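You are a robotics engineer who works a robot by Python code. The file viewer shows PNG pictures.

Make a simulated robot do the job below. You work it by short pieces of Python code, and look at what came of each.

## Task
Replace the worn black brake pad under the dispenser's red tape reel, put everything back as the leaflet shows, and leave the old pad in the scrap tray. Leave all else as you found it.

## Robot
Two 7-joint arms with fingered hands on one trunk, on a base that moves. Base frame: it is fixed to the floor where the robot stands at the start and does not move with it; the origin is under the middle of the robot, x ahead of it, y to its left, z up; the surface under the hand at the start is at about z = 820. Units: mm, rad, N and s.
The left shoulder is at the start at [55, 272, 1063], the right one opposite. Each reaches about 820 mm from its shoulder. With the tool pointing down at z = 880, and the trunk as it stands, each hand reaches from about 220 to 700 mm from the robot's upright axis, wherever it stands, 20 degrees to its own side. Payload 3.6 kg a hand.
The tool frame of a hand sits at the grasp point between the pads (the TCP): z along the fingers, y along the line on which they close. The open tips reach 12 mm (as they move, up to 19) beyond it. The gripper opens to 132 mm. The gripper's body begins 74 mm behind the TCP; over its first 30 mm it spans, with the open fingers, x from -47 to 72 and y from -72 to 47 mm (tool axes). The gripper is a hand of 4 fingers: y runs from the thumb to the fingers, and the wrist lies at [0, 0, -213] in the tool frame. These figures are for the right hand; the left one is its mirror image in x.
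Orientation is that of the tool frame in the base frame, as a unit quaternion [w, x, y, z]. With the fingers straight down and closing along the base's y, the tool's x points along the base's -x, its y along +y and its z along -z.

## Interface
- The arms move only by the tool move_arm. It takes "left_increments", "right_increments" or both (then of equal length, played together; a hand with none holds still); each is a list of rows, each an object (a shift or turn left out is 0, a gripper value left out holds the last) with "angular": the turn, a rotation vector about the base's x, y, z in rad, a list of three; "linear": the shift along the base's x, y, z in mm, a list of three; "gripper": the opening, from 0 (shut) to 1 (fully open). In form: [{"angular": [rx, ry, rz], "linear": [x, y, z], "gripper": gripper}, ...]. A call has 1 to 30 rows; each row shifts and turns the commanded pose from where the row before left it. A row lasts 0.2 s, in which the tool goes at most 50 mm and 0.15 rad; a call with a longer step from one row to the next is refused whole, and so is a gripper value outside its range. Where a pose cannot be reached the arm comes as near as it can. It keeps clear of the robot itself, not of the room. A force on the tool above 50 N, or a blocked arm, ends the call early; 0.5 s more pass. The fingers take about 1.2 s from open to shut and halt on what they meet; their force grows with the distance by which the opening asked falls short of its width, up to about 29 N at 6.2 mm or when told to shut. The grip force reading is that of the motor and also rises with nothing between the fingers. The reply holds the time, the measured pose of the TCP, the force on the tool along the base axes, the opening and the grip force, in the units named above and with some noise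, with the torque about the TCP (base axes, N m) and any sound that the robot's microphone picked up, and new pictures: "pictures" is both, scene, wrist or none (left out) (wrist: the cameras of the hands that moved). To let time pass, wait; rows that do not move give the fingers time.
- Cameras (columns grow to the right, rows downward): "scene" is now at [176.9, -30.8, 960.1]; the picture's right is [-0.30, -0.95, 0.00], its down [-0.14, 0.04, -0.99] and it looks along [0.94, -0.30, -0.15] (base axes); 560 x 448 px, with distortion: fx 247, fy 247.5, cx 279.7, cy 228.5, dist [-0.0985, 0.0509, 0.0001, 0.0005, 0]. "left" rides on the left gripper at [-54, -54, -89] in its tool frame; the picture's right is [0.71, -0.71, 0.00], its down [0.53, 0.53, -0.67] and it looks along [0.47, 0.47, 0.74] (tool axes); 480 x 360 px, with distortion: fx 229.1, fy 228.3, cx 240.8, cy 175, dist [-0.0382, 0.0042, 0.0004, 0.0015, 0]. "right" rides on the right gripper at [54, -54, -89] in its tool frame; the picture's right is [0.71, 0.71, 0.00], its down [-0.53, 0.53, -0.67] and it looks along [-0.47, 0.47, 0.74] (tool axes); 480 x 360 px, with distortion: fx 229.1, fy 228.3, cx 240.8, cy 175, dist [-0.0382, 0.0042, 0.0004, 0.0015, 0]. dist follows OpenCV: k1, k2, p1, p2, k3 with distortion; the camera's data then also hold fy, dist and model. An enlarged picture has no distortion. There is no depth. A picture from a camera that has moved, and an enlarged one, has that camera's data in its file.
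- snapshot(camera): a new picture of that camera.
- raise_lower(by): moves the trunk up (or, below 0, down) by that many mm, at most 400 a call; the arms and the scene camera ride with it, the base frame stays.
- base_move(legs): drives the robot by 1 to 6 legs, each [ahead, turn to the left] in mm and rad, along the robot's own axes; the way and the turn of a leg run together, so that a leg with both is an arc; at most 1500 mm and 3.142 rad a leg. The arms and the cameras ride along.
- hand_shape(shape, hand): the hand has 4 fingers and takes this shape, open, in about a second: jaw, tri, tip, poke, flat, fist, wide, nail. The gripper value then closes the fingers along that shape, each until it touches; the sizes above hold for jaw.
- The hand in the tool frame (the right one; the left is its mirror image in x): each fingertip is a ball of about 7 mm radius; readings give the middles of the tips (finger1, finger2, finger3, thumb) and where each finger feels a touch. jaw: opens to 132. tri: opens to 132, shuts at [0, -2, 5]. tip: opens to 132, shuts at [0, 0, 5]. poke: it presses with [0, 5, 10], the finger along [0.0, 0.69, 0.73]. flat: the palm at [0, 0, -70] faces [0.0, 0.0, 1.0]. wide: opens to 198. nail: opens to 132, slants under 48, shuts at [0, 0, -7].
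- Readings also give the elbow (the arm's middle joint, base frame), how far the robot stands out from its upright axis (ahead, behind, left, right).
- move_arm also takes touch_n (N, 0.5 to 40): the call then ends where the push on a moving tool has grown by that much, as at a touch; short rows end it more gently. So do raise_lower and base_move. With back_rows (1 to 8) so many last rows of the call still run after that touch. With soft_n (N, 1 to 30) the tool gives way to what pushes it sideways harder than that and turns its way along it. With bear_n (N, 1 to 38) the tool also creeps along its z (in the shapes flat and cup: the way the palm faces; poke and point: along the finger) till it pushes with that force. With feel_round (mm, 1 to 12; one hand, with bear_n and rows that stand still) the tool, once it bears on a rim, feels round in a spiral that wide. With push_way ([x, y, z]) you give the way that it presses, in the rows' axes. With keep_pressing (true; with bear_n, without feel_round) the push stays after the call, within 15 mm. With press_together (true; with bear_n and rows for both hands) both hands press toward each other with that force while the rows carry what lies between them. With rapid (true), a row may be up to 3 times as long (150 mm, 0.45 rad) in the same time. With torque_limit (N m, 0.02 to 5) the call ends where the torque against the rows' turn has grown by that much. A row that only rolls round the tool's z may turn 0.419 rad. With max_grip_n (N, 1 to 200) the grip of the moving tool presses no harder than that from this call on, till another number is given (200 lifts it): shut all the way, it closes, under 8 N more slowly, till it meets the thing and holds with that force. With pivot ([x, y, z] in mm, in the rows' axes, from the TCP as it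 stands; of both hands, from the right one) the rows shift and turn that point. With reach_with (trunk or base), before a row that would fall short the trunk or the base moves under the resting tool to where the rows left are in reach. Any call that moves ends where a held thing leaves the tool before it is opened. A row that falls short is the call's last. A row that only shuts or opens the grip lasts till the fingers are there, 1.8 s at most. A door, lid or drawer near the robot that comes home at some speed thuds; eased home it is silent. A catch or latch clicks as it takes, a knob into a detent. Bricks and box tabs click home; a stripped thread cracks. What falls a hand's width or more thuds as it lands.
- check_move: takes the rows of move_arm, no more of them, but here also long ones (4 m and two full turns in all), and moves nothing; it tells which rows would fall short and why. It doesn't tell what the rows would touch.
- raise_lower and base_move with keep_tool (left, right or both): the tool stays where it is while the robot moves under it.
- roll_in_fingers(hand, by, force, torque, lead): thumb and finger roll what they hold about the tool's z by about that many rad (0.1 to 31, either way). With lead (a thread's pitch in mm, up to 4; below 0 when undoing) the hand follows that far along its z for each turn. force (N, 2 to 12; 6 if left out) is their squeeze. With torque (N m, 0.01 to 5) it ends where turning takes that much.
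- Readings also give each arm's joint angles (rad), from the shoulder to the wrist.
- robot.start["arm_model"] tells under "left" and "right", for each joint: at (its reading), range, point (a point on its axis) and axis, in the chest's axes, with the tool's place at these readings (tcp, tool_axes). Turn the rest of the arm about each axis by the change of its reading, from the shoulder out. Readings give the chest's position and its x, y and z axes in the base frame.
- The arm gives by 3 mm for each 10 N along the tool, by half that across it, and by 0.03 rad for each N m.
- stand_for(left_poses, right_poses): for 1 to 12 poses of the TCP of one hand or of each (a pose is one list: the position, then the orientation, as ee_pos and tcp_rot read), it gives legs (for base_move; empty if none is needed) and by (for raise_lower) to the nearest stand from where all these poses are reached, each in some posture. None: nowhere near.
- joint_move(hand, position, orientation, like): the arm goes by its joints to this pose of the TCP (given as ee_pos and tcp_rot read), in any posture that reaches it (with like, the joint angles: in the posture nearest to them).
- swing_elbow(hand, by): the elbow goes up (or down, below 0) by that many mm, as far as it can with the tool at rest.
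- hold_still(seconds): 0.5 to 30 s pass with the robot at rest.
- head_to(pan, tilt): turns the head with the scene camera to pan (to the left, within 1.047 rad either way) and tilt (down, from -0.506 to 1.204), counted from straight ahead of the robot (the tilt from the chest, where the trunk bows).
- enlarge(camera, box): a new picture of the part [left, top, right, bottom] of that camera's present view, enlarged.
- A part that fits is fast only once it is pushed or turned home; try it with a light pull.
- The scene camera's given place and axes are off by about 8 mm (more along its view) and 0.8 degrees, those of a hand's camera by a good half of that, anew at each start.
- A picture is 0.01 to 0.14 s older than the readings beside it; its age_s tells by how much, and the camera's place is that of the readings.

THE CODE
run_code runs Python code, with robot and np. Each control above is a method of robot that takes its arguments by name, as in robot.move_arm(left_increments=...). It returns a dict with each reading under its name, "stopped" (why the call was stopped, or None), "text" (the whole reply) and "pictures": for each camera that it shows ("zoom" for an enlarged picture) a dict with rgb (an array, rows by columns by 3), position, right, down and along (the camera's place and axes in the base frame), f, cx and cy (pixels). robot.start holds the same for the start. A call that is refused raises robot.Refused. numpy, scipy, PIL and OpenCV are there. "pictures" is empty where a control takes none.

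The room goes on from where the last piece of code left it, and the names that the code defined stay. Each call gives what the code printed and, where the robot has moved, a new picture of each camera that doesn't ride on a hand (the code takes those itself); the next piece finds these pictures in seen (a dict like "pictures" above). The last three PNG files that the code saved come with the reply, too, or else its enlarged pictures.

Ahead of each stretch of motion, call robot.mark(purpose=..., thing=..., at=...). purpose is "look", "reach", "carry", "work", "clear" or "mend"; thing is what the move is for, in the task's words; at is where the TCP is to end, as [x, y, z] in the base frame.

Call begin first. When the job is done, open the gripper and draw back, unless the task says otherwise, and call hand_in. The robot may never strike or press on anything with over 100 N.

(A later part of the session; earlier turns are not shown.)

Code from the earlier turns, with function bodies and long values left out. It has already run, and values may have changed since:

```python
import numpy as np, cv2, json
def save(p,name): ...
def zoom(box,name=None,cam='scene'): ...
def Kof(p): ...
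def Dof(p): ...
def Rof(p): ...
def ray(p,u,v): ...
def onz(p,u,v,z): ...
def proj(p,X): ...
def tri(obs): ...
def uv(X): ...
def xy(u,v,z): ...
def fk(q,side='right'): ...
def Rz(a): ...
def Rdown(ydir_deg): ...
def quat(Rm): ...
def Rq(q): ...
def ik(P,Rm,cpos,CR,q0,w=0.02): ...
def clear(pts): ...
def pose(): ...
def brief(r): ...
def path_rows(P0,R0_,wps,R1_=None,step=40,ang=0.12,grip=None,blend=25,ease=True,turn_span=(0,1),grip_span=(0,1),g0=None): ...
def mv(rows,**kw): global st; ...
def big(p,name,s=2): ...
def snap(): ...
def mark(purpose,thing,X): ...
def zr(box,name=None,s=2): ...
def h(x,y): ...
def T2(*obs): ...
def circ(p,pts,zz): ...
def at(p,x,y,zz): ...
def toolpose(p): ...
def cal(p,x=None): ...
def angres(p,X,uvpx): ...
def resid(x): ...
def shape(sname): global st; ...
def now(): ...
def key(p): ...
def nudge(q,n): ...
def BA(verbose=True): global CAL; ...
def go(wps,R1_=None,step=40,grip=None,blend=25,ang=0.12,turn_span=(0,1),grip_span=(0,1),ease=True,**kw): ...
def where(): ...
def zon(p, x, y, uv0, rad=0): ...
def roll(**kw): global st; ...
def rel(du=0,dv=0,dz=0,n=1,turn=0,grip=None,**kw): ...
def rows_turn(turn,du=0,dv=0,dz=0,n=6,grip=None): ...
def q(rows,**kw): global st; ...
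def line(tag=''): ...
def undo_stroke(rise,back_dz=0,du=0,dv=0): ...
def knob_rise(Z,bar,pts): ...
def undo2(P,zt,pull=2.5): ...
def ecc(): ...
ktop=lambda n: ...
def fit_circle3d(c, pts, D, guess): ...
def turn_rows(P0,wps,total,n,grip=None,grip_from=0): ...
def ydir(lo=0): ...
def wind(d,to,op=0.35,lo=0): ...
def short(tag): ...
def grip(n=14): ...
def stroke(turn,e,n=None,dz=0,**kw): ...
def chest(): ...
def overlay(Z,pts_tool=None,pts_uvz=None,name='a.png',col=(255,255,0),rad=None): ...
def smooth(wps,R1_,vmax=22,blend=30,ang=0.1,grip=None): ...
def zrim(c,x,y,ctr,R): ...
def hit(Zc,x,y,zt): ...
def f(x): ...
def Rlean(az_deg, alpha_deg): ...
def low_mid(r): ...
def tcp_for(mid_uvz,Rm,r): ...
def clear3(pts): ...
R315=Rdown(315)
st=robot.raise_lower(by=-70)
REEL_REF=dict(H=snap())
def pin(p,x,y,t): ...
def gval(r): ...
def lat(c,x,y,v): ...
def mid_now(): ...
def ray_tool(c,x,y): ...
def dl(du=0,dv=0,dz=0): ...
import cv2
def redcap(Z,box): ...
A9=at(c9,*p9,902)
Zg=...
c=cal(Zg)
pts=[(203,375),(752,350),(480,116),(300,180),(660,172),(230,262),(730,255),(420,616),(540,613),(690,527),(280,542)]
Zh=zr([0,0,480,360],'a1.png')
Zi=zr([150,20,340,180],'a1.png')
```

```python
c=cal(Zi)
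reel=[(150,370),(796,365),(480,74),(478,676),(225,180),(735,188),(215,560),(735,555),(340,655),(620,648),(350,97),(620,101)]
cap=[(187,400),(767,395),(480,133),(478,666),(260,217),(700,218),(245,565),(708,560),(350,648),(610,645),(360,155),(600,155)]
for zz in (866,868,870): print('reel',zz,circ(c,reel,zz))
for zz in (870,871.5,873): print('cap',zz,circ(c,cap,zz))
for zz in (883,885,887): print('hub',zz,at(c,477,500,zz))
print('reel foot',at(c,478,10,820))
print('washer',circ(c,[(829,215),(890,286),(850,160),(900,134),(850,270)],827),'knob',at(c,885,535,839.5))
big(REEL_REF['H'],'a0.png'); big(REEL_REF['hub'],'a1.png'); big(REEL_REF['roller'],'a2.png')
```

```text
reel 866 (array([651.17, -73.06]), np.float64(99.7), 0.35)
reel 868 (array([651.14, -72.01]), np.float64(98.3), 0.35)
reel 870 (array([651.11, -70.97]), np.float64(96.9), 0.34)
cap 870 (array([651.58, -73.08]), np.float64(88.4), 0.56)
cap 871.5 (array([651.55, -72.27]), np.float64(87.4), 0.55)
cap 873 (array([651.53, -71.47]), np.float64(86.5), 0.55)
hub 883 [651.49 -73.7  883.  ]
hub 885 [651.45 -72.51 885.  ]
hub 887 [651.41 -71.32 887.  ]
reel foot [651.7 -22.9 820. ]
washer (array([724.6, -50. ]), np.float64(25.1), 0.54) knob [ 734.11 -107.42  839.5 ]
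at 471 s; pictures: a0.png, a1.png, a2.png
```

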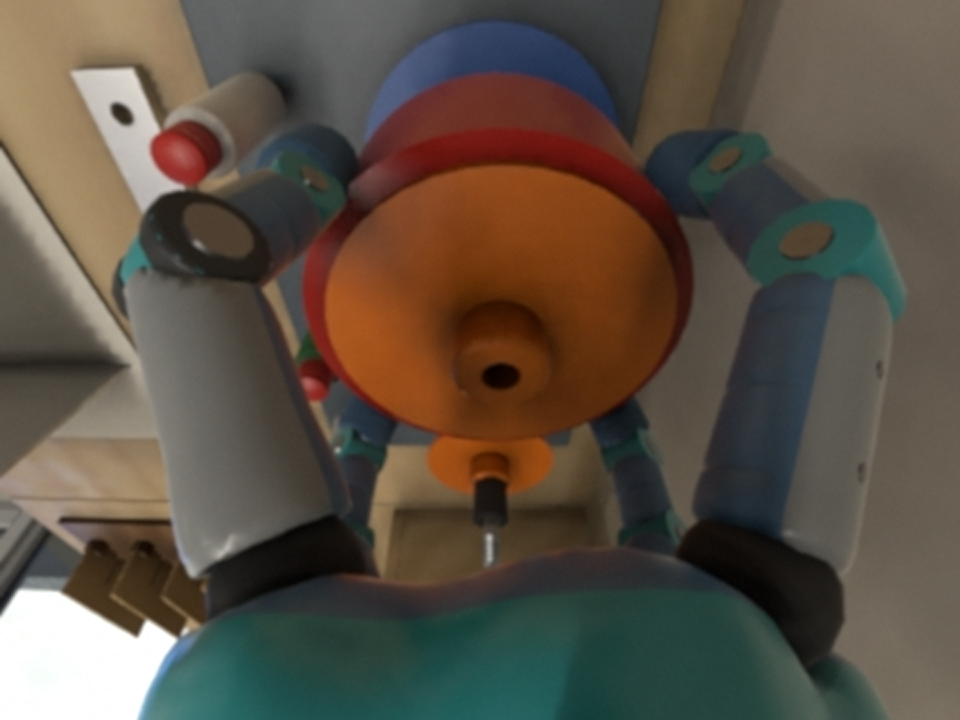

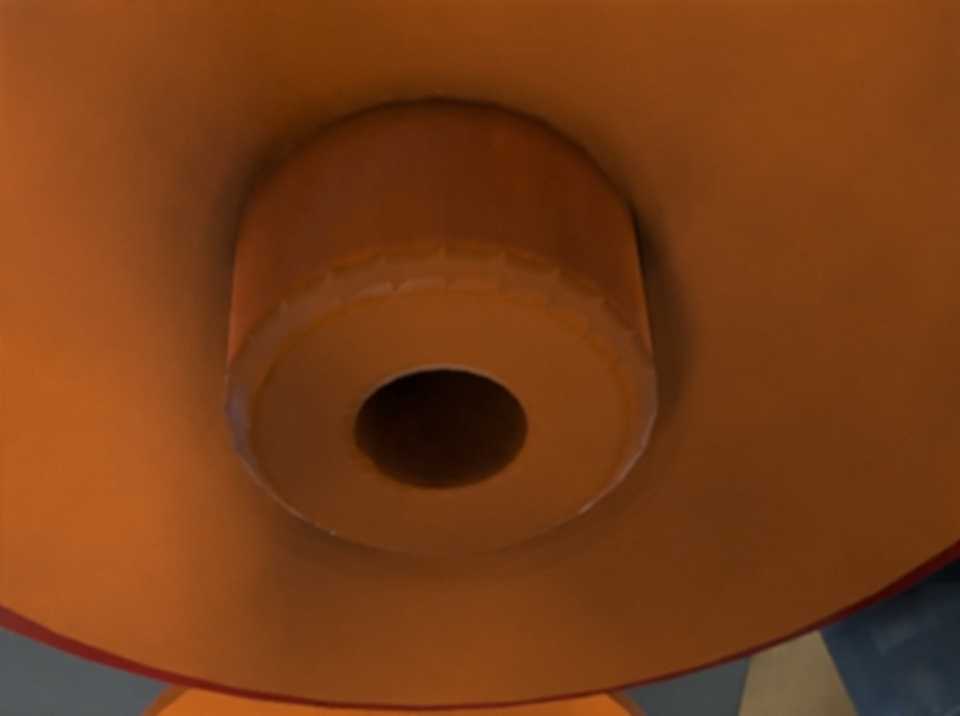

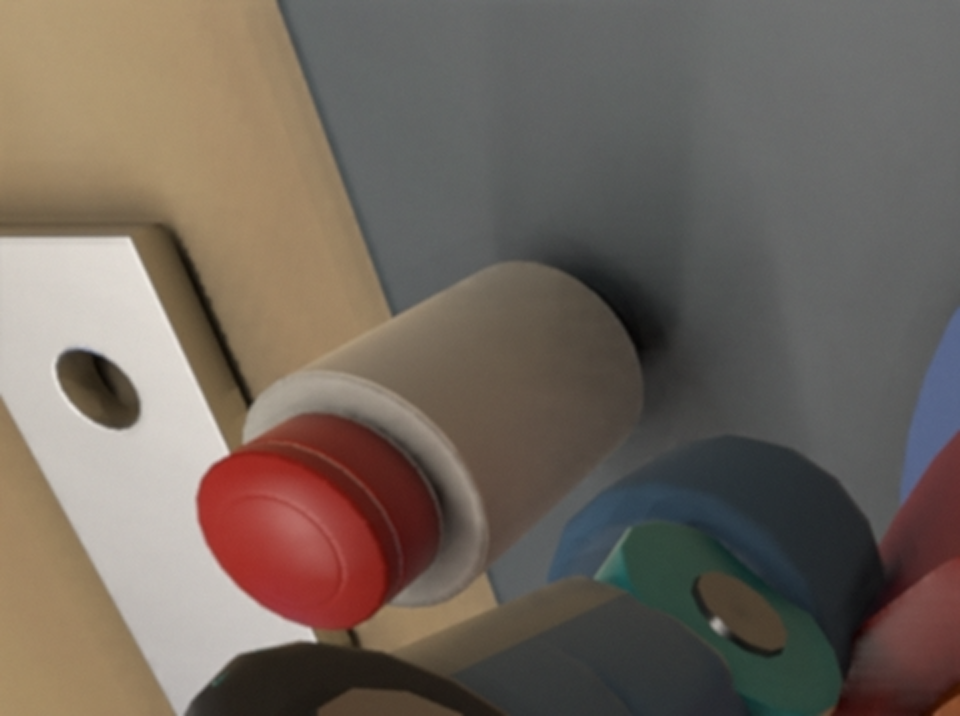

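```python
mv([{'linear':dl(-0.8,0.3,-8)},{'linear':dl(-0.8,0.3,-15)},{'linear':dl(-0.4,0,-14)},{'linear':dl(0,0,-8)},{'linear':dl(0,0,-4.5)},{'gripper':0.0},{},{}],max_grip_n=12)
line('grip reel'); print(st['right_fingertips'],st['right_elbow'])
Zj=zr([0,0,480,360],'a1.png'); print(uv(toolpose(Zj)[0]))
```

```text
t 474.7 uvz [648.41 -69.72 866.3 ] F [ 0.71 -0.7  -0.3 ] T [0.04 0.04 0.03] gap 91.0 grip 12.3 stopped None
   > left_mean force: [0.11, -0.07, 0.04]
   > right_mean force: [0.13, -0.36, 0.01]
   > right_touch: [[49.3, -1.4, 5.0], [0.8, 46.7, 4.8], [-47.9, 0.8, 5.3], [-0.6, -49.2, 5.2]]
   > right joints allow a turn about the tool's z of: [4.363, -2.618]
grip reel t 474.7 [648.41 -69.72 866.3 ] F [ 0.18 -0.34  0.01] Tz 0.03 gap 91.0 g 12.3 touch [[49.3, -1.4, 5.0], [0.8, 46.7, 4.8], [-47.9, 0.8, 5.3], [-0.6, -49.2, 5.2]] None []
[[53.0, -0.5, 5.1], [0.3, 50.4, 5.7], [-51.1, 0.5, 5.8], [0.0, -52.8, 6.4]] [643.5, -398.0, 1259.2]
[649.09 -69.31 865.66]
at 475 s; pictures: scene, a1.png
```

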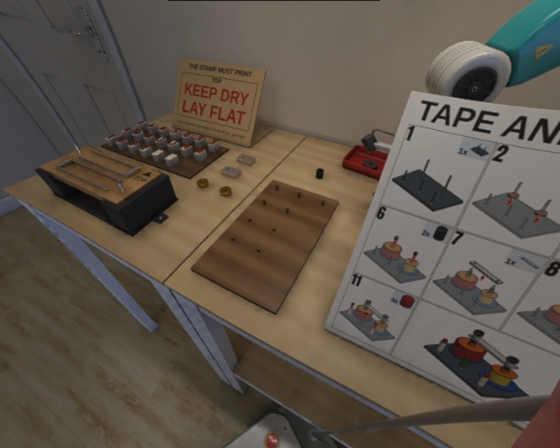

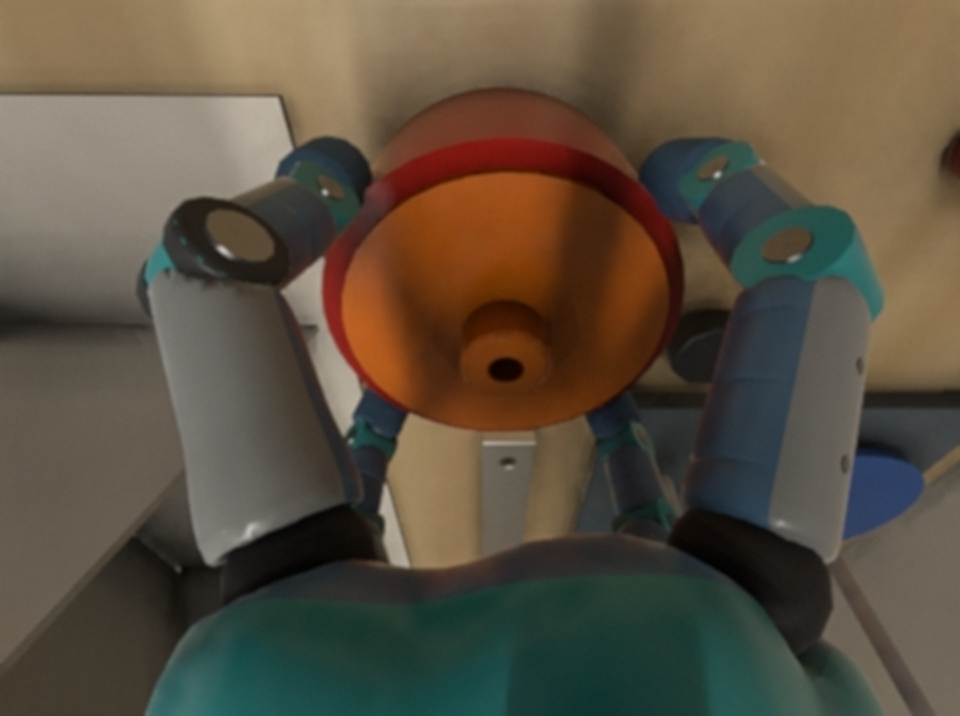

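```python
Zj2=zr([205,130,300,205],'a2.png')
mark('carry','red tape reel',[821,-217.5,892])
rows=smooth([[649,-69.5,920],[700,-110,1005],[780,-180,1022],[821,-217.5,1020],[821,-217.5,1010]],R315,vmax=22,blend=30)
print(len(rows))
mv(rows+[{}] if len(rows)<30 else rows)
line('over post')
Zk=zr([0,0,480,360],'a0.png'); print(uv(toolpose(Zk)[0]))
Zk2=zr([205,130,300,205],'a1.png')
```

```text
20
t 479.1 uvz [ 821.42 -219.27 1010.4 ] F [-0.13  0.18 -2.6 ] T [ 0.   -0.01 -0.04] gap 90.9 grip 12.2 stopped None
   > right_touch: [[49.1, -1.3, 5.9], [0.9, 46.7, 4.9], [-46.6, 1.1, 5.0], [-1.1, -48.8, 5.4]]
   > right joints allow a turn about the tool's z of: [4.363, -1.571]
over post t 479.1 [ 821.42 -219.27 1010.4 ] F [-0.13  0.18 -2.6 ] Tz -0.04 gap 90.9 g 12.2 touch [[49.1, -1.3, 5.9], [0.9, 46.7, 4.9], [-46.6, 1.1, 5.0], [-1.1, -48.8, 5.4]] None []
[ 821.24 -219.77 1010.52]
at 479 s; pictures: scene, a2.png, a0.png, a1.png
```

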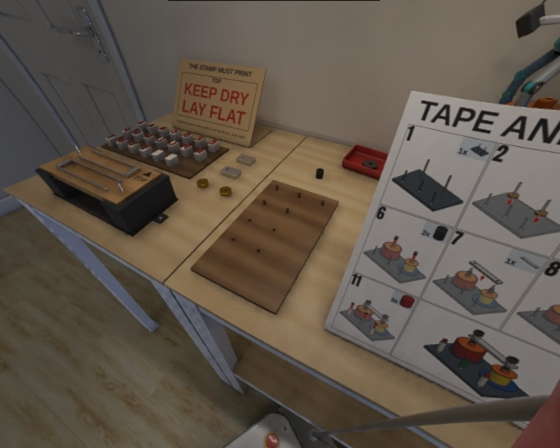

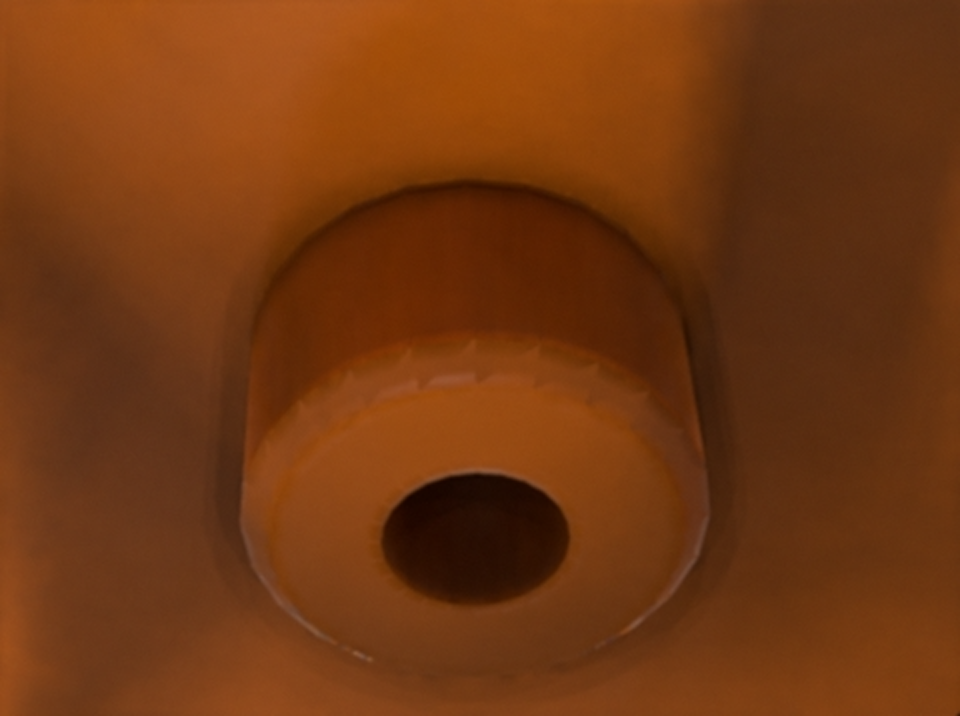

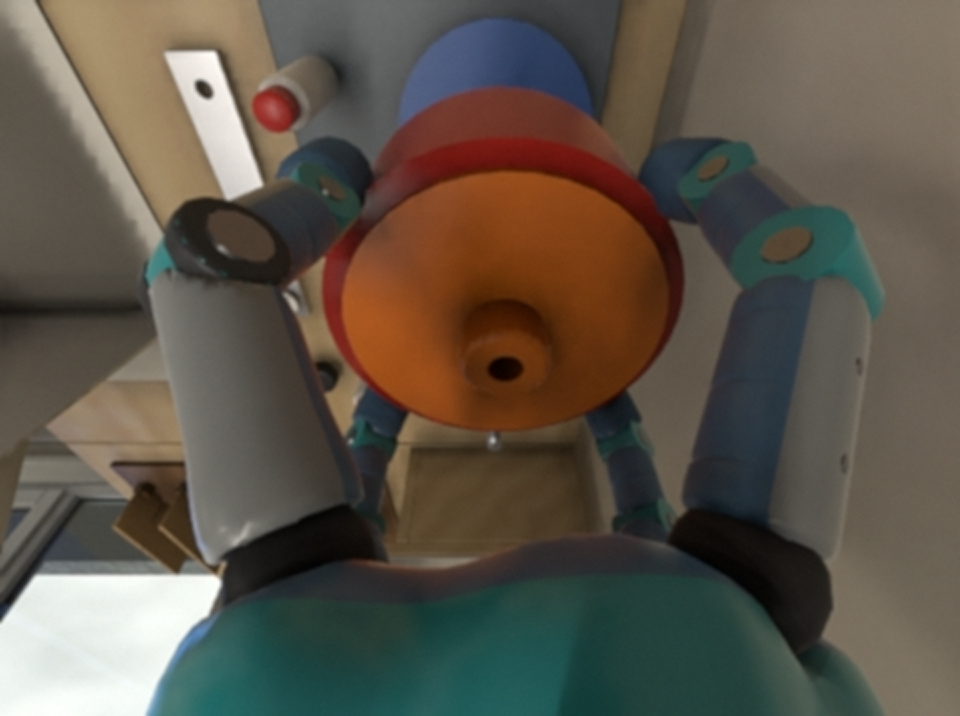

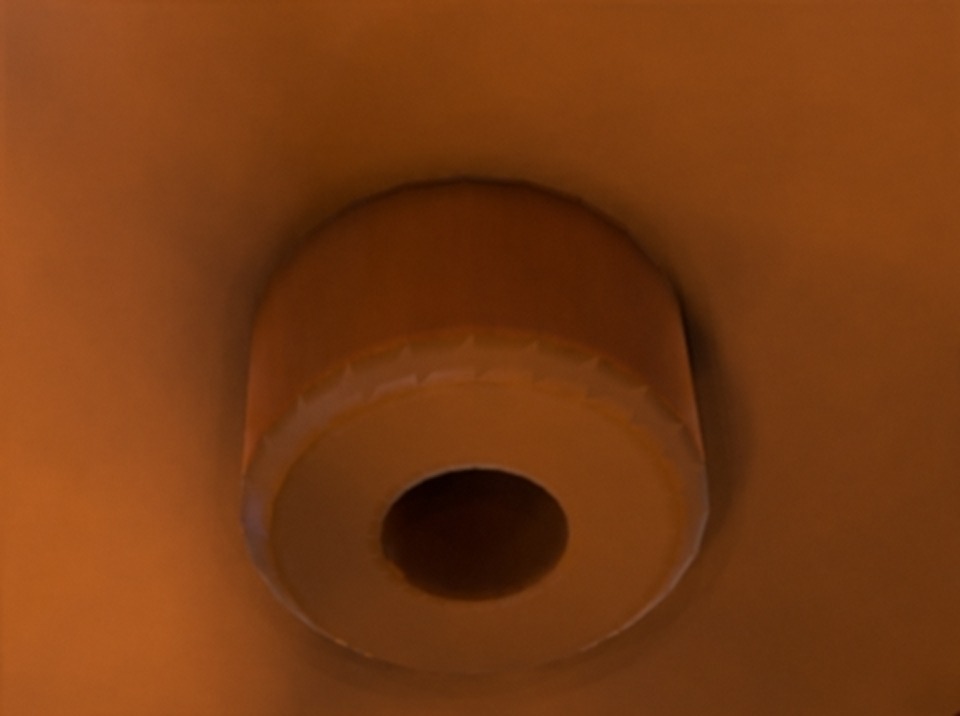

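```python
T=uv(toolpose(Zk)[0]); ck=cal(Zk)
hole=at(cal(Zk2),475,534,T[2]+19.2); print('hole',hole,hole-T)
print('disc',circ(ck,[(401,110),(497,19),(593,100),(440,37),(555,36),(415,70),(580,66)],847))
pk=redcap(Zk,(244,78,308,140)); print('roller',at(ck,*pk,902),'ref',A9)
Tr=uv(toolpose(REEL_REF['hub'])[0])
hr=at(cal(REEL_REF['hub']),441,428,Tr[2]+20.3); print('ref hole',hr,hr-Tr)
pr=redcap(REEL_REF['roller'],(180,400,460,640)); rr=at(cal(REEL_REF['roller']),*pr,902); print('ref roller',rr,'hole-roller',hr-rr)
```

```text
hole [ 821.81 -220.13 1029.72] [ 0.57 -0.36 19.2 ]
disc (array([ 824.03, -219.07]), np.float64(108.9), 0.37)
roller [ 727.29 -191.73  902.  ] ref [ 727.91 -191.45  902.  ]
ref hole [ 821.6  -218.78  967.85] [-0.04 -0.65 20.3 ]
ref roller [ 727.25 -189.8   902.  ] hole-roller [ 94.35 -28.98  65.85]
at 479 s; pictures: none, as the robot has not moved
```

```python
mv([{'linear':dl(0.3,0.4,-4)},{'linear':dl(0.2,0.3,-5)}]+[{'linear':dl(0,0,-5)}]*7+[{'linear':dl(0,0,-3.5)},{},{}],touch_n=4)
line('in bore')
Zl=zr([0,0,480,360],'a0.png'); T=uv(toolpose(Zl)[0]); print(T)
Zl2=zr([205,130,300,205],'a1.png')
Zl3=zr([60,10,180,100],'a2.png')
```

```text
t 482.0 uvz [ 821.   -216.51  962.  ] F [ 0.49  0.08 -1.7 ] T [-0.01 -0.03  0.01] gap 90.1 grip 12.5 stopped None
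   > left_mean force: [0.11, 0.28, 0.05]
   > right_mean force: [0.17, -0.06, -1.4]
   > right_touch: [[49.0, -1.6, 5.4], [1.1, 46.0, 4.6], [-47.4, 0.7, 5.4], [-0.4, -49.2, 5.3]]
   > right joints allow a turn about the tool's z of: [4.363, -1.571]
in bore t 482.0 [ 821.   -216.51  962.  ] F [ 0.18 -0.03 -1.4 ] Tz 0.01 gap 90.1 g 12.5 touch [[49.0, -1.6, 5.4], [1.1, 46.0, 4.6], [-47.4, 0.7, 5.4], [-0.4, -49.2, 5.3]] None []
[ 821.3  -217.13  963.55]
at 482 s; pictures: scene, a0.png, a1.png, a2.png
```

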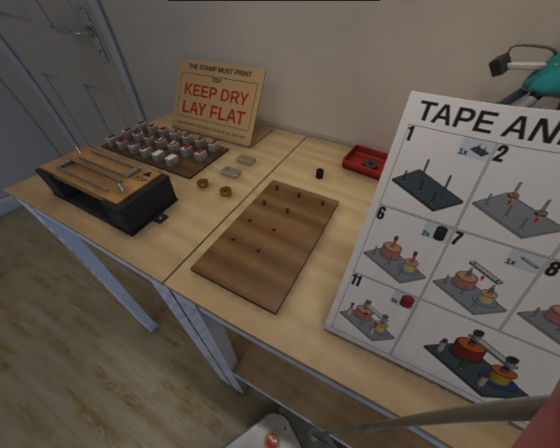

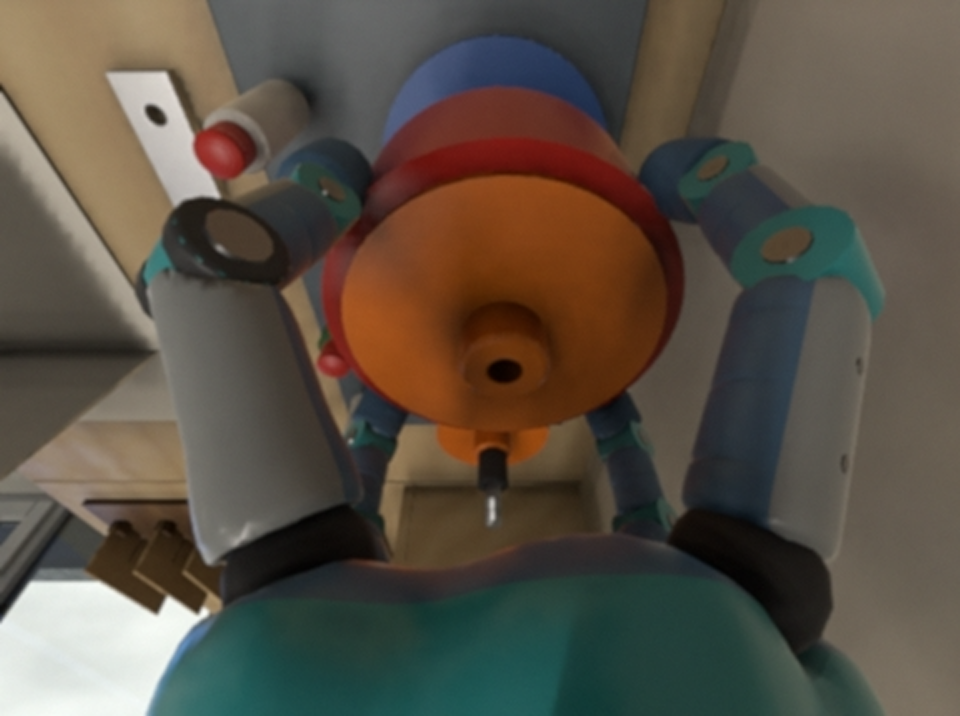

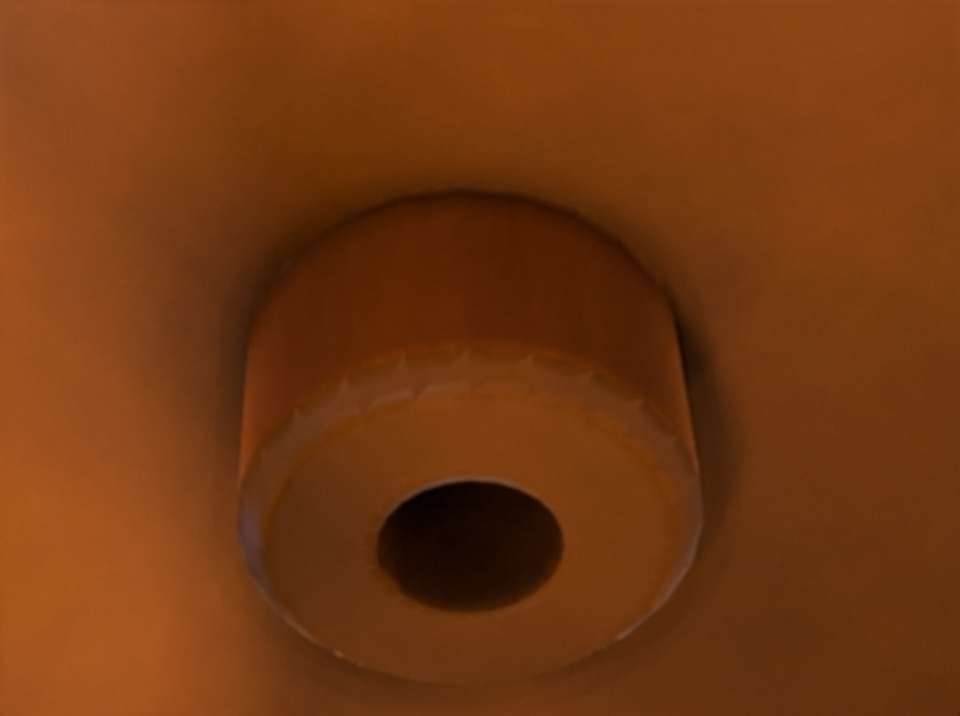

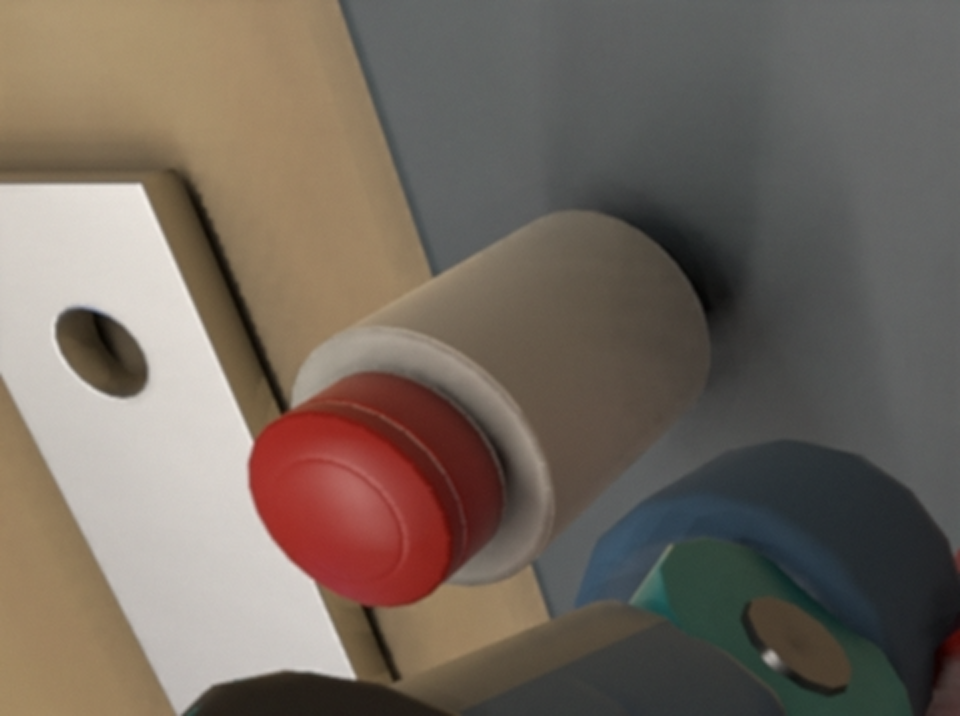

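```python
def orange_edge(Z,ctr=(252,150)):
    a=Z['rgb'].astype(np.float32); hue=a[...,1]/(a[...,0]+5)
    out=[]
    for ang in np.radians(np.arange(0,360,15)):
        rs=np.arange(35,100,0.1); xs=ctr[0]+rs*np.cos(ang); ys=ctr[1]+rs*np.sin(ang)
        v=cv2.remap(hue,xs.astype(np.float32)[None],ys.astype(np.float32)[None],cv2.INTER_LINEAR)[0]
        d=np.convolve(v,np.r_[np.ones(15),-np.ones(15)]/15,'same'); d[:20]=0; d[-20:]=0
        i=np.argmin(d); out.append((np.degrees(ang),rs[i],xs[i],ys[i]))
    return np.array(out)
ej,ek,el=orange_edge(Zj),orange_edge(Zk),orange_edge(Zl)
for a,b,c_ in zip(ej,ek,el): print(int(a[0]),round(a[1],1),round(b[1],1),round(c_[1],1),round(c_[1]-b[1],1))
pl=redcap(Zl3,(230,360,520,620)); rl=at(cal(Zl3),*pl,902); hl=at(cal(Zl2),470,545,T[2]+19.2); h0=at(cal(Zl2),475,534,T[2]+19.2)
print(rl,hl,hl-rl,'before shift',h0-rl)
```

```text
0 82.3 82.0 81.0 -1.0
14 79.8 79.7 79.3 -0.4
29 75.1 74.5 74.7 0.2
45 93.4 71.0 71.2 0.2
59 44.4 43.4 43.9 0.5
75 41.9 74.1 93.6 19.5
90 78.9 73.7 65.6 -8.1
105 40.6 76.1 96.2 20.1
119 43.4 84.6 45.6 -39.0
135 72.9 72.8 73.5 0.7
150 77.5 77.3 78.0 0.7
165 81.1 80.9 81.7 0.8
180 81.9 82.0 82.2 0.2
195 79.4 79.7 84.5 4.8
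210 96.2 75.1 74.6 -0.5
225 71.0 70.5 69.5 -1.0
239 67.4 67.8 66.5 -1.3
255 65.5 65.8 64.1 -1.7
270 64.9 65.5 63.4 -2.1
285 66.4 66.8 64.8 -2.0
300 69.4 69.5 67.5 -2.0
315 72.8 73.3 71.4 -1.9
330 77.8 78.1 76.8 -1.3
345 81.4 81.0 79.8 -1.2
[ 726.14 -191.17  902.  ] [ 821.71 -218.25  982.75] [ 95.58 -27.08  80.75] before shift [ 95.8  -26.31  80.75]
at 482 s; pictures: none, as the robot has not moved
```

```python
mv([{'linear':dl(-0.2,-0.8,-3)},{'linear':dl(-0.1,-0.6,-4)}]+[{'linear':dl(0,0,-5)}]*5+[{}],touch_n=4)
line('tip through')
Zm=zr([0,0,480,360],'a0.png'); T=uv(toolpose(Zm)[0]); print(T)
Zm2=zr([205,130,300,205],'a1.png')
```

```text
t 484.1 uvz [ 820.21 -218.65  931.2 ] F [ 1.66  1.06 -0.9 ] T [-0.02 -0.02 -0.01] gap 90.1 grip 12.1 stopped None
   > right_touch: [[48.8, -0.6, 4.0], [1.3, 47.1, 4.7], [-46.9, 1.4, 5.2], [-0.2, -48.5, 4.3]]
   > right joints allow a turn about the tool's z of: [4.363, -1.571]
tip through t 484.1 [ 820.21 -218.65  931.2 ] F [ 1.66  1.06 -0.9 ] Tz -0.01 gap 90.1 g 12.1 touch [[48.8, -0.6, 4.0], [1.3, 47.1, 4.7], [-46.9, 1.4, 5.2], [-0.2, -48.5, 4.3]] None []
[ 819.27 -219.32  931.21]
at 484 s; pictures: scene, a0.png, a1.png
```

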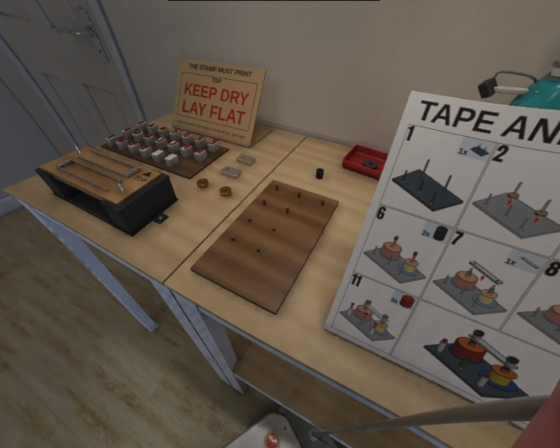

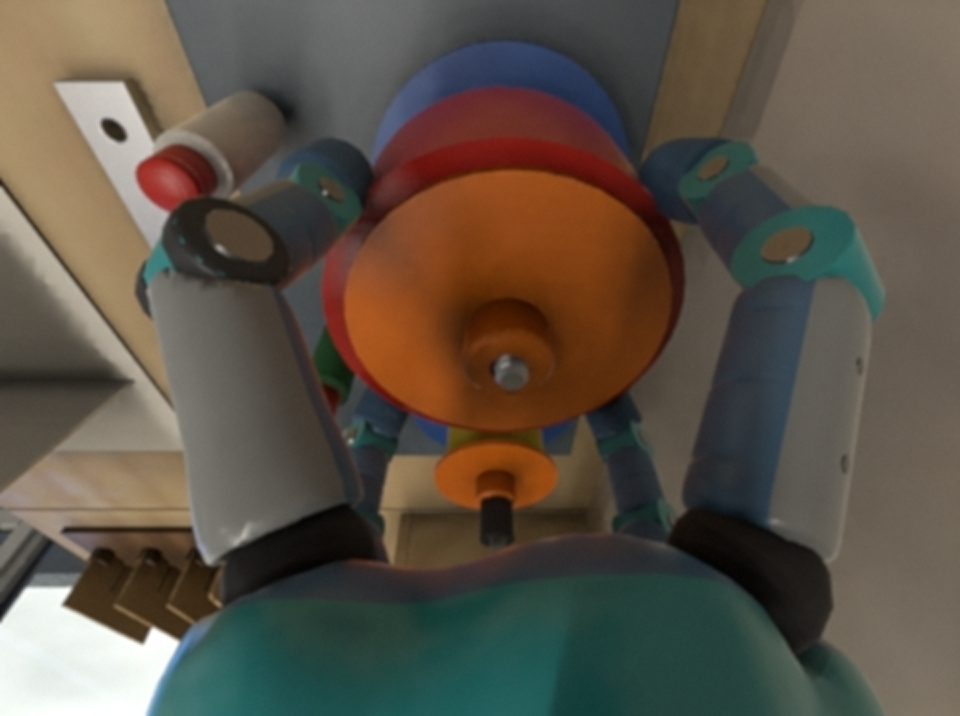

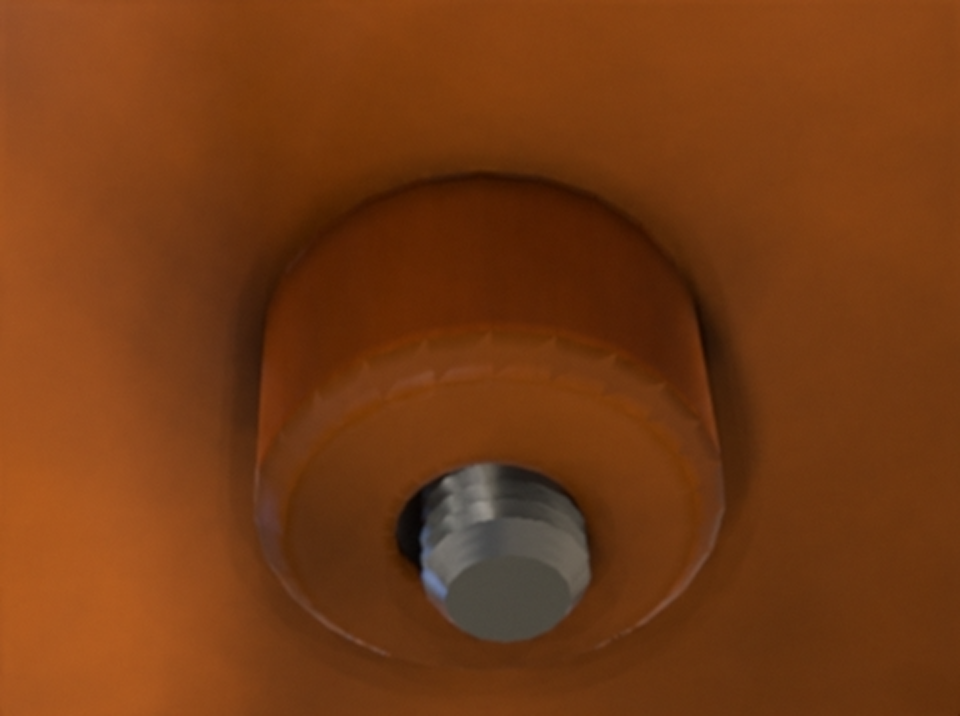

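```python
mv([{'linear':dl(1.0,0.5,-4)},{'linear':dl(0.8,0.3,-5)}]+[{'linear':dl(0,0,-5)}]*2+[{'linear':dl(0,0,-3)}]*7+[{'linear':dl(0,0,-1)}]*3,touch_n=4)
line('seat')
Zn=zr([0,0,480,360],'a0.png'); T=uv(toolpose(Zn)[0]); print(T)
```

```text
t 487.2 uvz [ 821.72 -217.91  892.  ] F [ 0.39 -0.55  1.3 ] T [ 0.04 -0.01  0.  ] gap 90.0 grip 12.4 stopped stopped in row 13 (right hand): the force on the tool changed by as much as was asked; the commanded pose now lies on the row's line, as far along as the tool got
   > right_touch: [[49.0, -1.0, 5.8], [0.3, 47.2, 5.0], [-46.4, 1.0, 5.5], [-1.3, -49.6, 4.6]]
   > right joints allow a turn about the tool's z of: [4.363, -1.571]
   > stopped in row 13 (right hand): the force on the tool changed by as much as was asked; the commanded pose now lies on the row's line, as far along as the tool got
seat t 487.2 [ 821.72 -217.91  892.  ] F [ 0.39 -0.55  1.3 ] Tz 0.0 gap 90.0 g 12.4 touch [[49.0, -1.0, 5.8], [0.3, 47.2, 5.0], [-46.4, 1.0, 5.5], [-1.3, -49.6, 4.6]] stopped in row 13 (right hand): the force on the tool changed by as much as was asked; the commanded pose now lies on the row's line, as far along as the tool got ["stopped in row 13 (right hand): the force on the tool changed by as much as was asked; the commanded pose now lies on the row's line, as far along as the tool got"]
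[ 822.69 -219.69  891.88]
at 487 s; pictures: scene, a0.png
```

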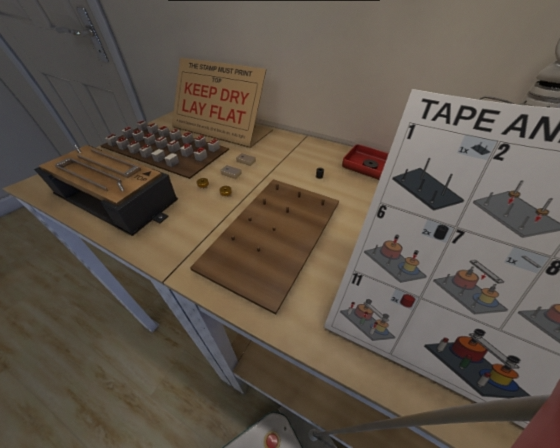

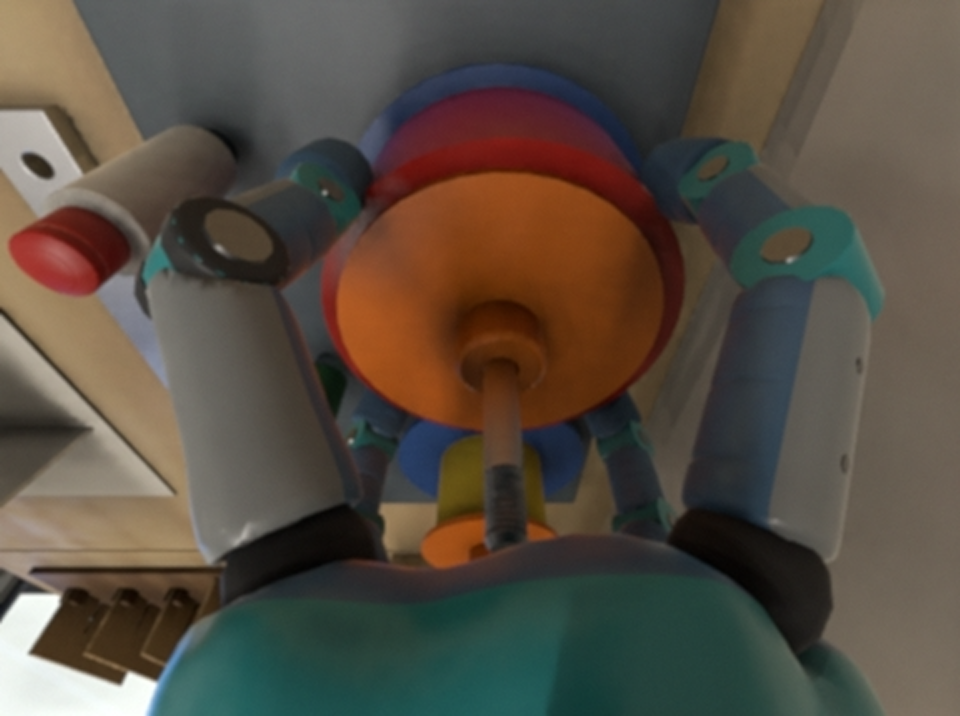

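```python
mark('clear','red tape reel',[822,-218,980])
mv([{'gripper':0.86},{'linear':[0,0,3]}])
mark('reach','black spacer',[731,117.7,835])
go([[822,-218,982],[790,-110,975],[731,110,900],[731,117.7,868]],R315,step=42,grip=gval(26),blend=20,grip_span=(0.3,0.9))
line('hover spacer')
Zo=zr([170,60,330,180],'a1.png'); print(uv(toolpose(Zo)[0]))
```

```text
t 489.0 uvz [ 821.94 -217.37  894.9 ] F [ 0.3  -0.66 -0.1 ] T [-0.01 -0.01  0.  ] gap 114.0 grip 0.0 stopped None
   > right joints allow a turn about the tool's z of: [4.363, -1.571]
t 491.8 uvz [731.34 116.87 866.5 ] F [ 0.11 -0.08  0.5 ] T [-0.01  0.02  0.  ] gap 37.7 grip 0.0 stopped None
   > right joints allow a turn about the tool's z of: [3.84, -2.094]
hover spacer t 491.8 [731.34 116.87 866.5 ] F [ 0.11 -0.08  0.5 ] Tz 0.0 gap 37.7 g 0.0 touch None None []
[732.76 116.18 866.29]
at 492 s; pictures: scene, a1.png
```

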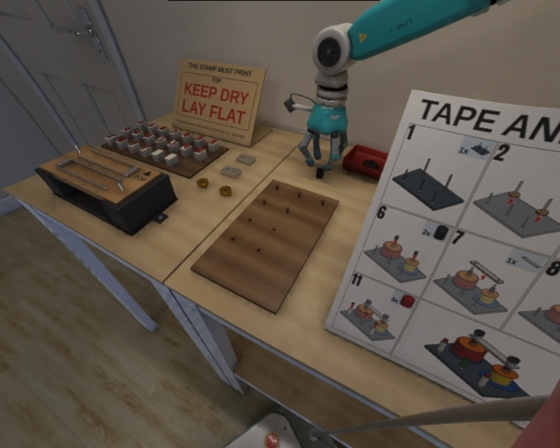

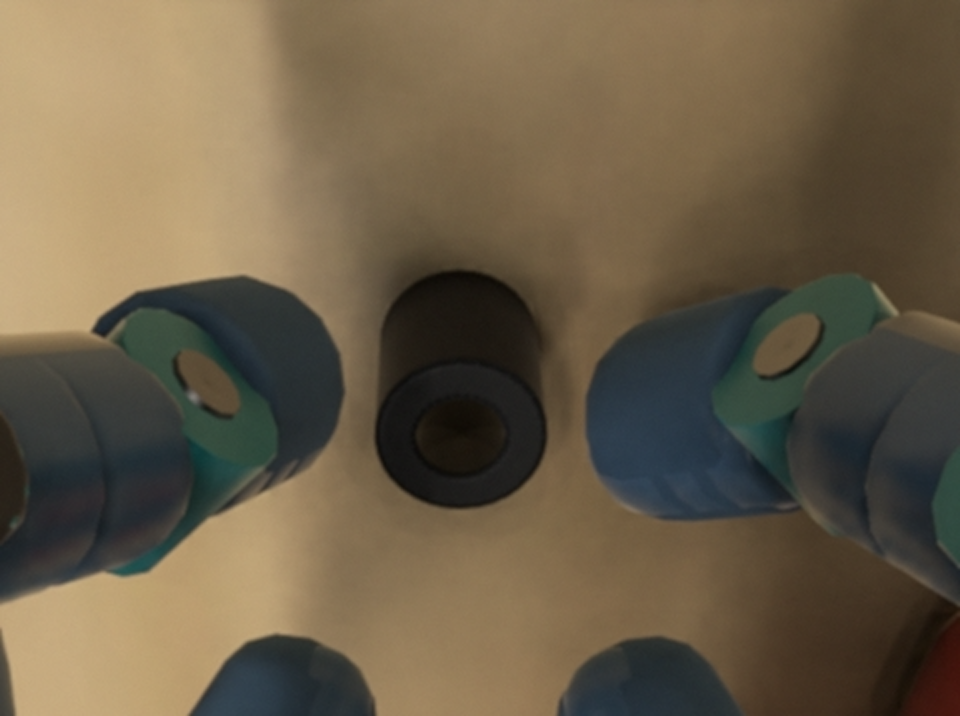

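```python
c=cal(Zo); T=uv(toolpose(Zo)[0])
cc=circ(c,[(375,435),(547,435),(461,362),(461,508),(400,383),(522,383),(402,488),(521,488)],841); print(cc, at(c,461,270,820))
tgt=np.array([cc[0][0],cc[0][1],835.0]); cur=(T+np.array([731.34,116.87,866.5]))/2
d=tgt-cur; print(d)
f=[0.2,0.33,0.27,0.13,0.07]
mv([{'linear':dl(*(d*k))} for k in f]+[{'gripper':0.0},{},{}],max_grip_n=7)
line('grip spacer'); print(st['right_fingertips'])
Zp=zr([190,105,310,195],'a1.png'); print(uv(toolpose(Zp)[0]))
```

```text
(array([731.65, 116.93]), np.float64(17.6), 0.08) [731.71 125.36 820.  ]
[ -0.4   0.4 -31.4]
t 494.6 uvz [729.85 116.64 835.7 ] F [0.08 0.11 0.  ] T [-0.01  0.03  0.03] gap 14.3 grip 6.6 stopped None
   > left_mean force: [-0.21, 0.0, 0.19]
   > right_mean force: [-0.78, -0.19, 0.42]
   > right_touch: [[9.3, 1.0, 4.8], [1.6, 11.3, 5.0], [-8.2, 0.7, 4.6], [-0.3, -6.5, 4.4]]
   > right joints allow a turn about the tool's z of: [3.84, -1.92]
grip spacer t 494.6 [729.85 116.64 835.7 ] F [-0.74 -0.31  0.42] Tz 0.03 gap 14.3 g 6.6 touch [[9.3, 1.0, 4.8], [1.6, 11.3, 5.0], [-8.2, 0.7, 4.6], [-0.3, -6.5, 4.4]] None []
[[14.1, 0.4, 5.1], [-0.4, 15.6, 5.3], [-12.7, 0.0, 4.5], [-0.2, -12.5, 4.8]]
[728.91 117.11 835.7 ]
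at 495 s; pictures: scene, a1.png
```

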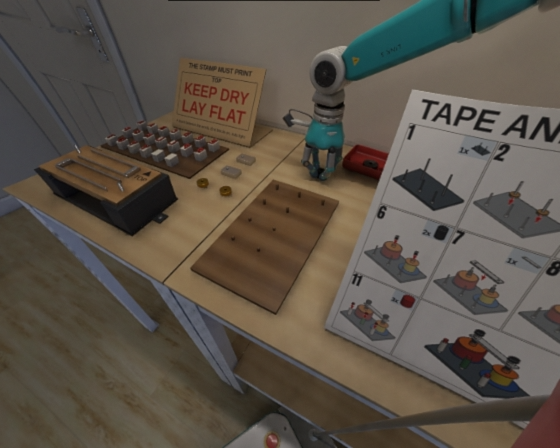

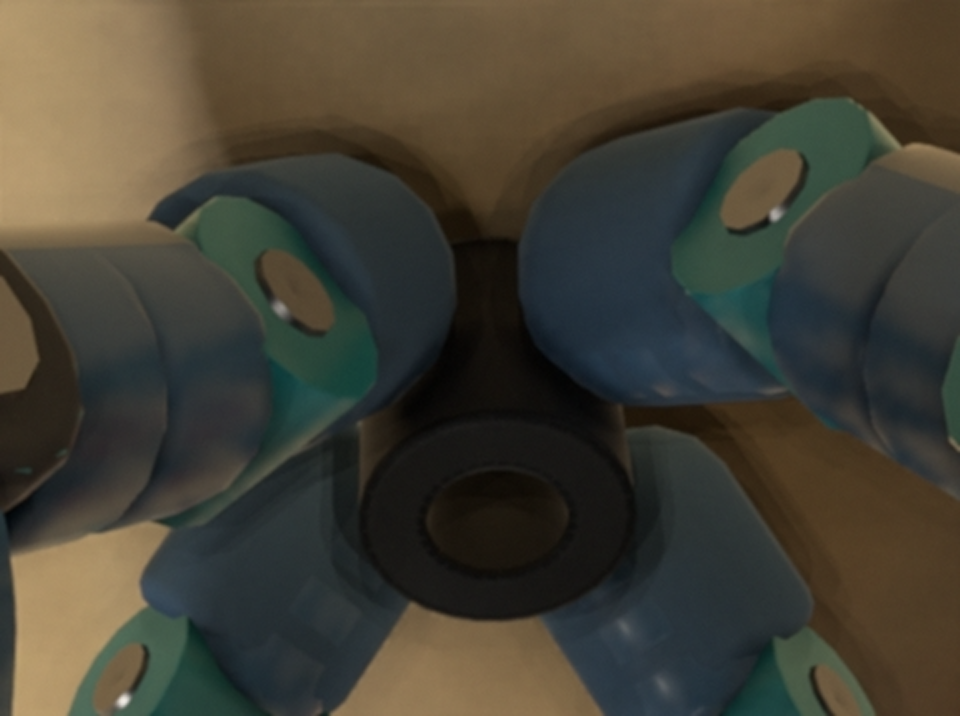

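```python
mark('carry','black spacer',[820.4,-217.3,927])
go([[729.5,117,875],[770,-20,990],[820.4,-217.3,1005]],R315,step=40,blend=50)
mv([{}])
line('over post')
Zq=zr([190,70,310,195],'a1.png'); print(uv(toolpose(Zq)[0]))
```

```text
t 497.6 uvz [ 820.97 -218.33 1004.  ] F [-0.68  1.11  0.2 ] T [ 0.06 -0.03  0.  ] gap 14.4 grip 6.7 stopped None
   > right_touch: [[8.8, 0.5, 4.8], [1.1, 11.8, 4.7], [-8.6, 0.6, 5.4], [-1.0, -7.5, 5.3]]
   > right joints allow a turn about the tool's z of: [4.363, -1.396]
t 497.8 uvz [ 821.02 -218.02 1004.  ] F [-0.49  0.53 -0.4 ] T [0. 0. 0.] gap 14.4 grip 7.4 stopped None
   > left_mean force: [1.08, 0.26, -0.27]
   > right_mean force: [0.01, -0.35, 0.31]
   > right_touch: [[8.8, 1.1, 5.0], [1.8, 10.9, 4.5], [-8.0, 1.1, 5.2], [-0.5, -6.5, 5.3]]
   > right joints allow a turn about the tool's z of: [4.363, -1.396]
over post t 497.8 [ 821.02 -218.02 1004.  ] F [ 0.06 -0.34  0.31] Tz 0.0 gap 14.4 g 7.4 touch [[8.8, 1.1, 5.0], [1.8, 10.9, 4.5], [-8.0, 1.1, 5.2], [-0.5, -6.5, 5.3]] None []
[ 820.15 -217.41 1003.73]
at 498 s; pictures: scene, a1.png
```

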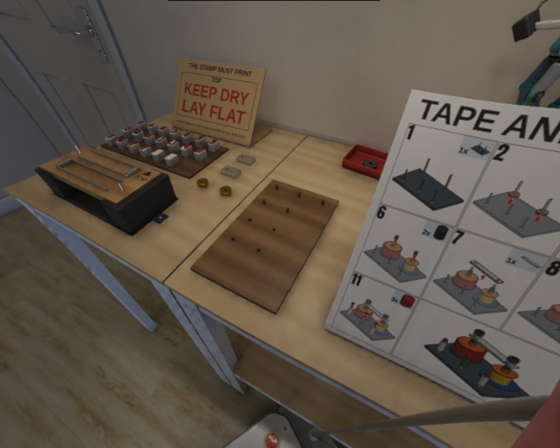

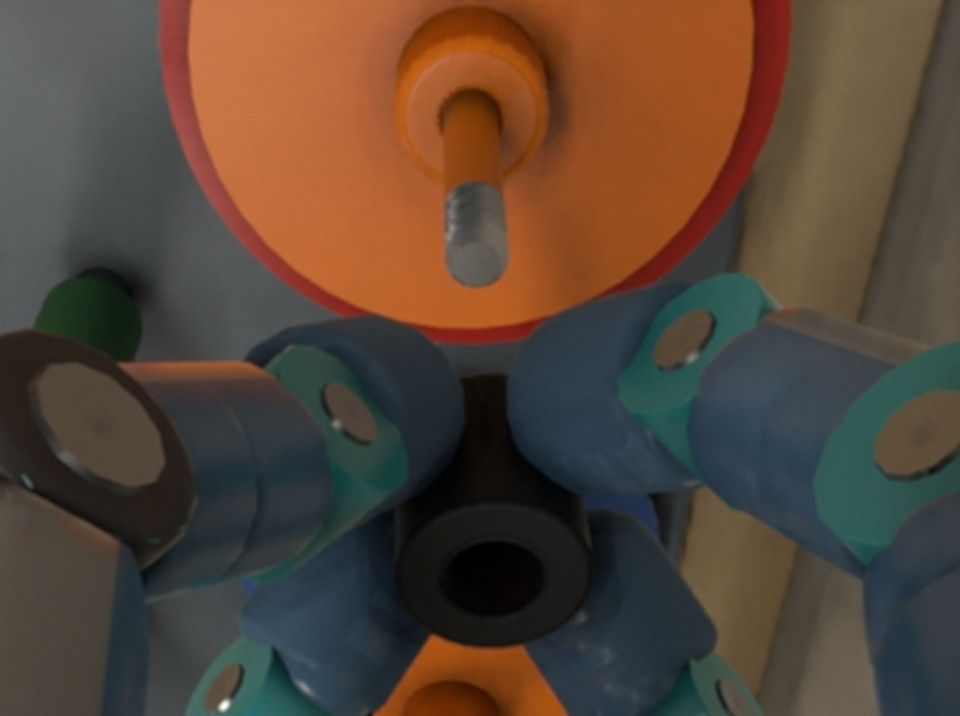

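```python
c=cal(Zq); T=uv(toolpose(Zq)[0])
print('tip',at(c,477,264,956),at(c,477,264,955),'at hub',at(c,471,118,911))
print('spacer top',circ(c,[(399,575),(591,573),(494,502),(494,647),(427,522),(562,522),(428,628),(562,626)],T[2]+5.3), 'near bottom',at(c,487,374,T[2]-15.7))
print('cap',circ(c,[(189,30),(754,20),(490,329),(330,293),(640,268),(225,185),(718,170)],896.5))
```

```text
tip [ 821.35 -216.8   956.  ] [ 821.4  -217.32  955.  ] at hub [ 821.65 -217.11  911.  ]
spacer top (array([ 821.71, -220.42]), np.float64(17.6), 0.09) near bottom [ 821.34 -211.94  988.03]
cap (array([ 821.83, -217.42]), np.float64(86.0), 0.2)
at 498 s; pictures: none, as the robot has not moved
```

```python
mv([{'linear':dl(-0.2,0.6,-5)},{'linear':dl(-0.1,0.6,-9)},{'linear':dl(0,0,-8)},{'linear':dl(0,0,-5)}]+[{'linear':dl(0,0,-2)}]*5+[{'linear':dl(0,0,-4)}]*5+[{},{}],touch_n=2.5)
line('feed')
Zr=zr([190,105,310,195],'a1.png'); print(uv(toolpose(Zr)[0]))
```

```text
t 501.5 uvz [ 820.43 -215.48  951.7 ] F [ 0.42 -0.75 -0.9 ] T [-0.01 -0.01 -0.04] gap 14.8 grip 7.8 stopped stopped in row 14 (right hand): the force on the tool changed by as much as was asked; the commanded pose now lies on the row's line, as far along as the tool got
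   > right_touch: [[8.8, 0.4, 3.7], [0.8, 10.9, 4.2], [-9.1, 0.4, 4.8], [-1.4, -7.1, 4.7]]
   > right joints allow a turn about the tool's z of: [4.363, -1.571]
   > stopped in row 14 (right hand): the force on the tool changed by as much as was asked; the commanded pose now lies on the row's line, as far along as the tool got
feed t 501.5 [ 820.43 -215.48  951.7 ] F [ 0.42 -0.75 -0.9 ] Tz -0.04 gap 14.8 g 7.8 touch [[8.8, 0.4, 3.7], [0.8, 10.9, 4.2], [-9.1, 0.4, 4.8], [-1.4, -7.1, 4.7]] stopped in row 14 (right hand): the force on the tool changed by as much as was asked; the commanded pose now lies on the row's line, as far along as the tool got ["stopped in row 14 (right hand): the force on the tool changed by as much as was asked; the commanded pose now lies on the row's line, as far along as the tool got"]
[ 822.38 -216.99  953.65]
at 501 s; pictures: scene, a1.png
```

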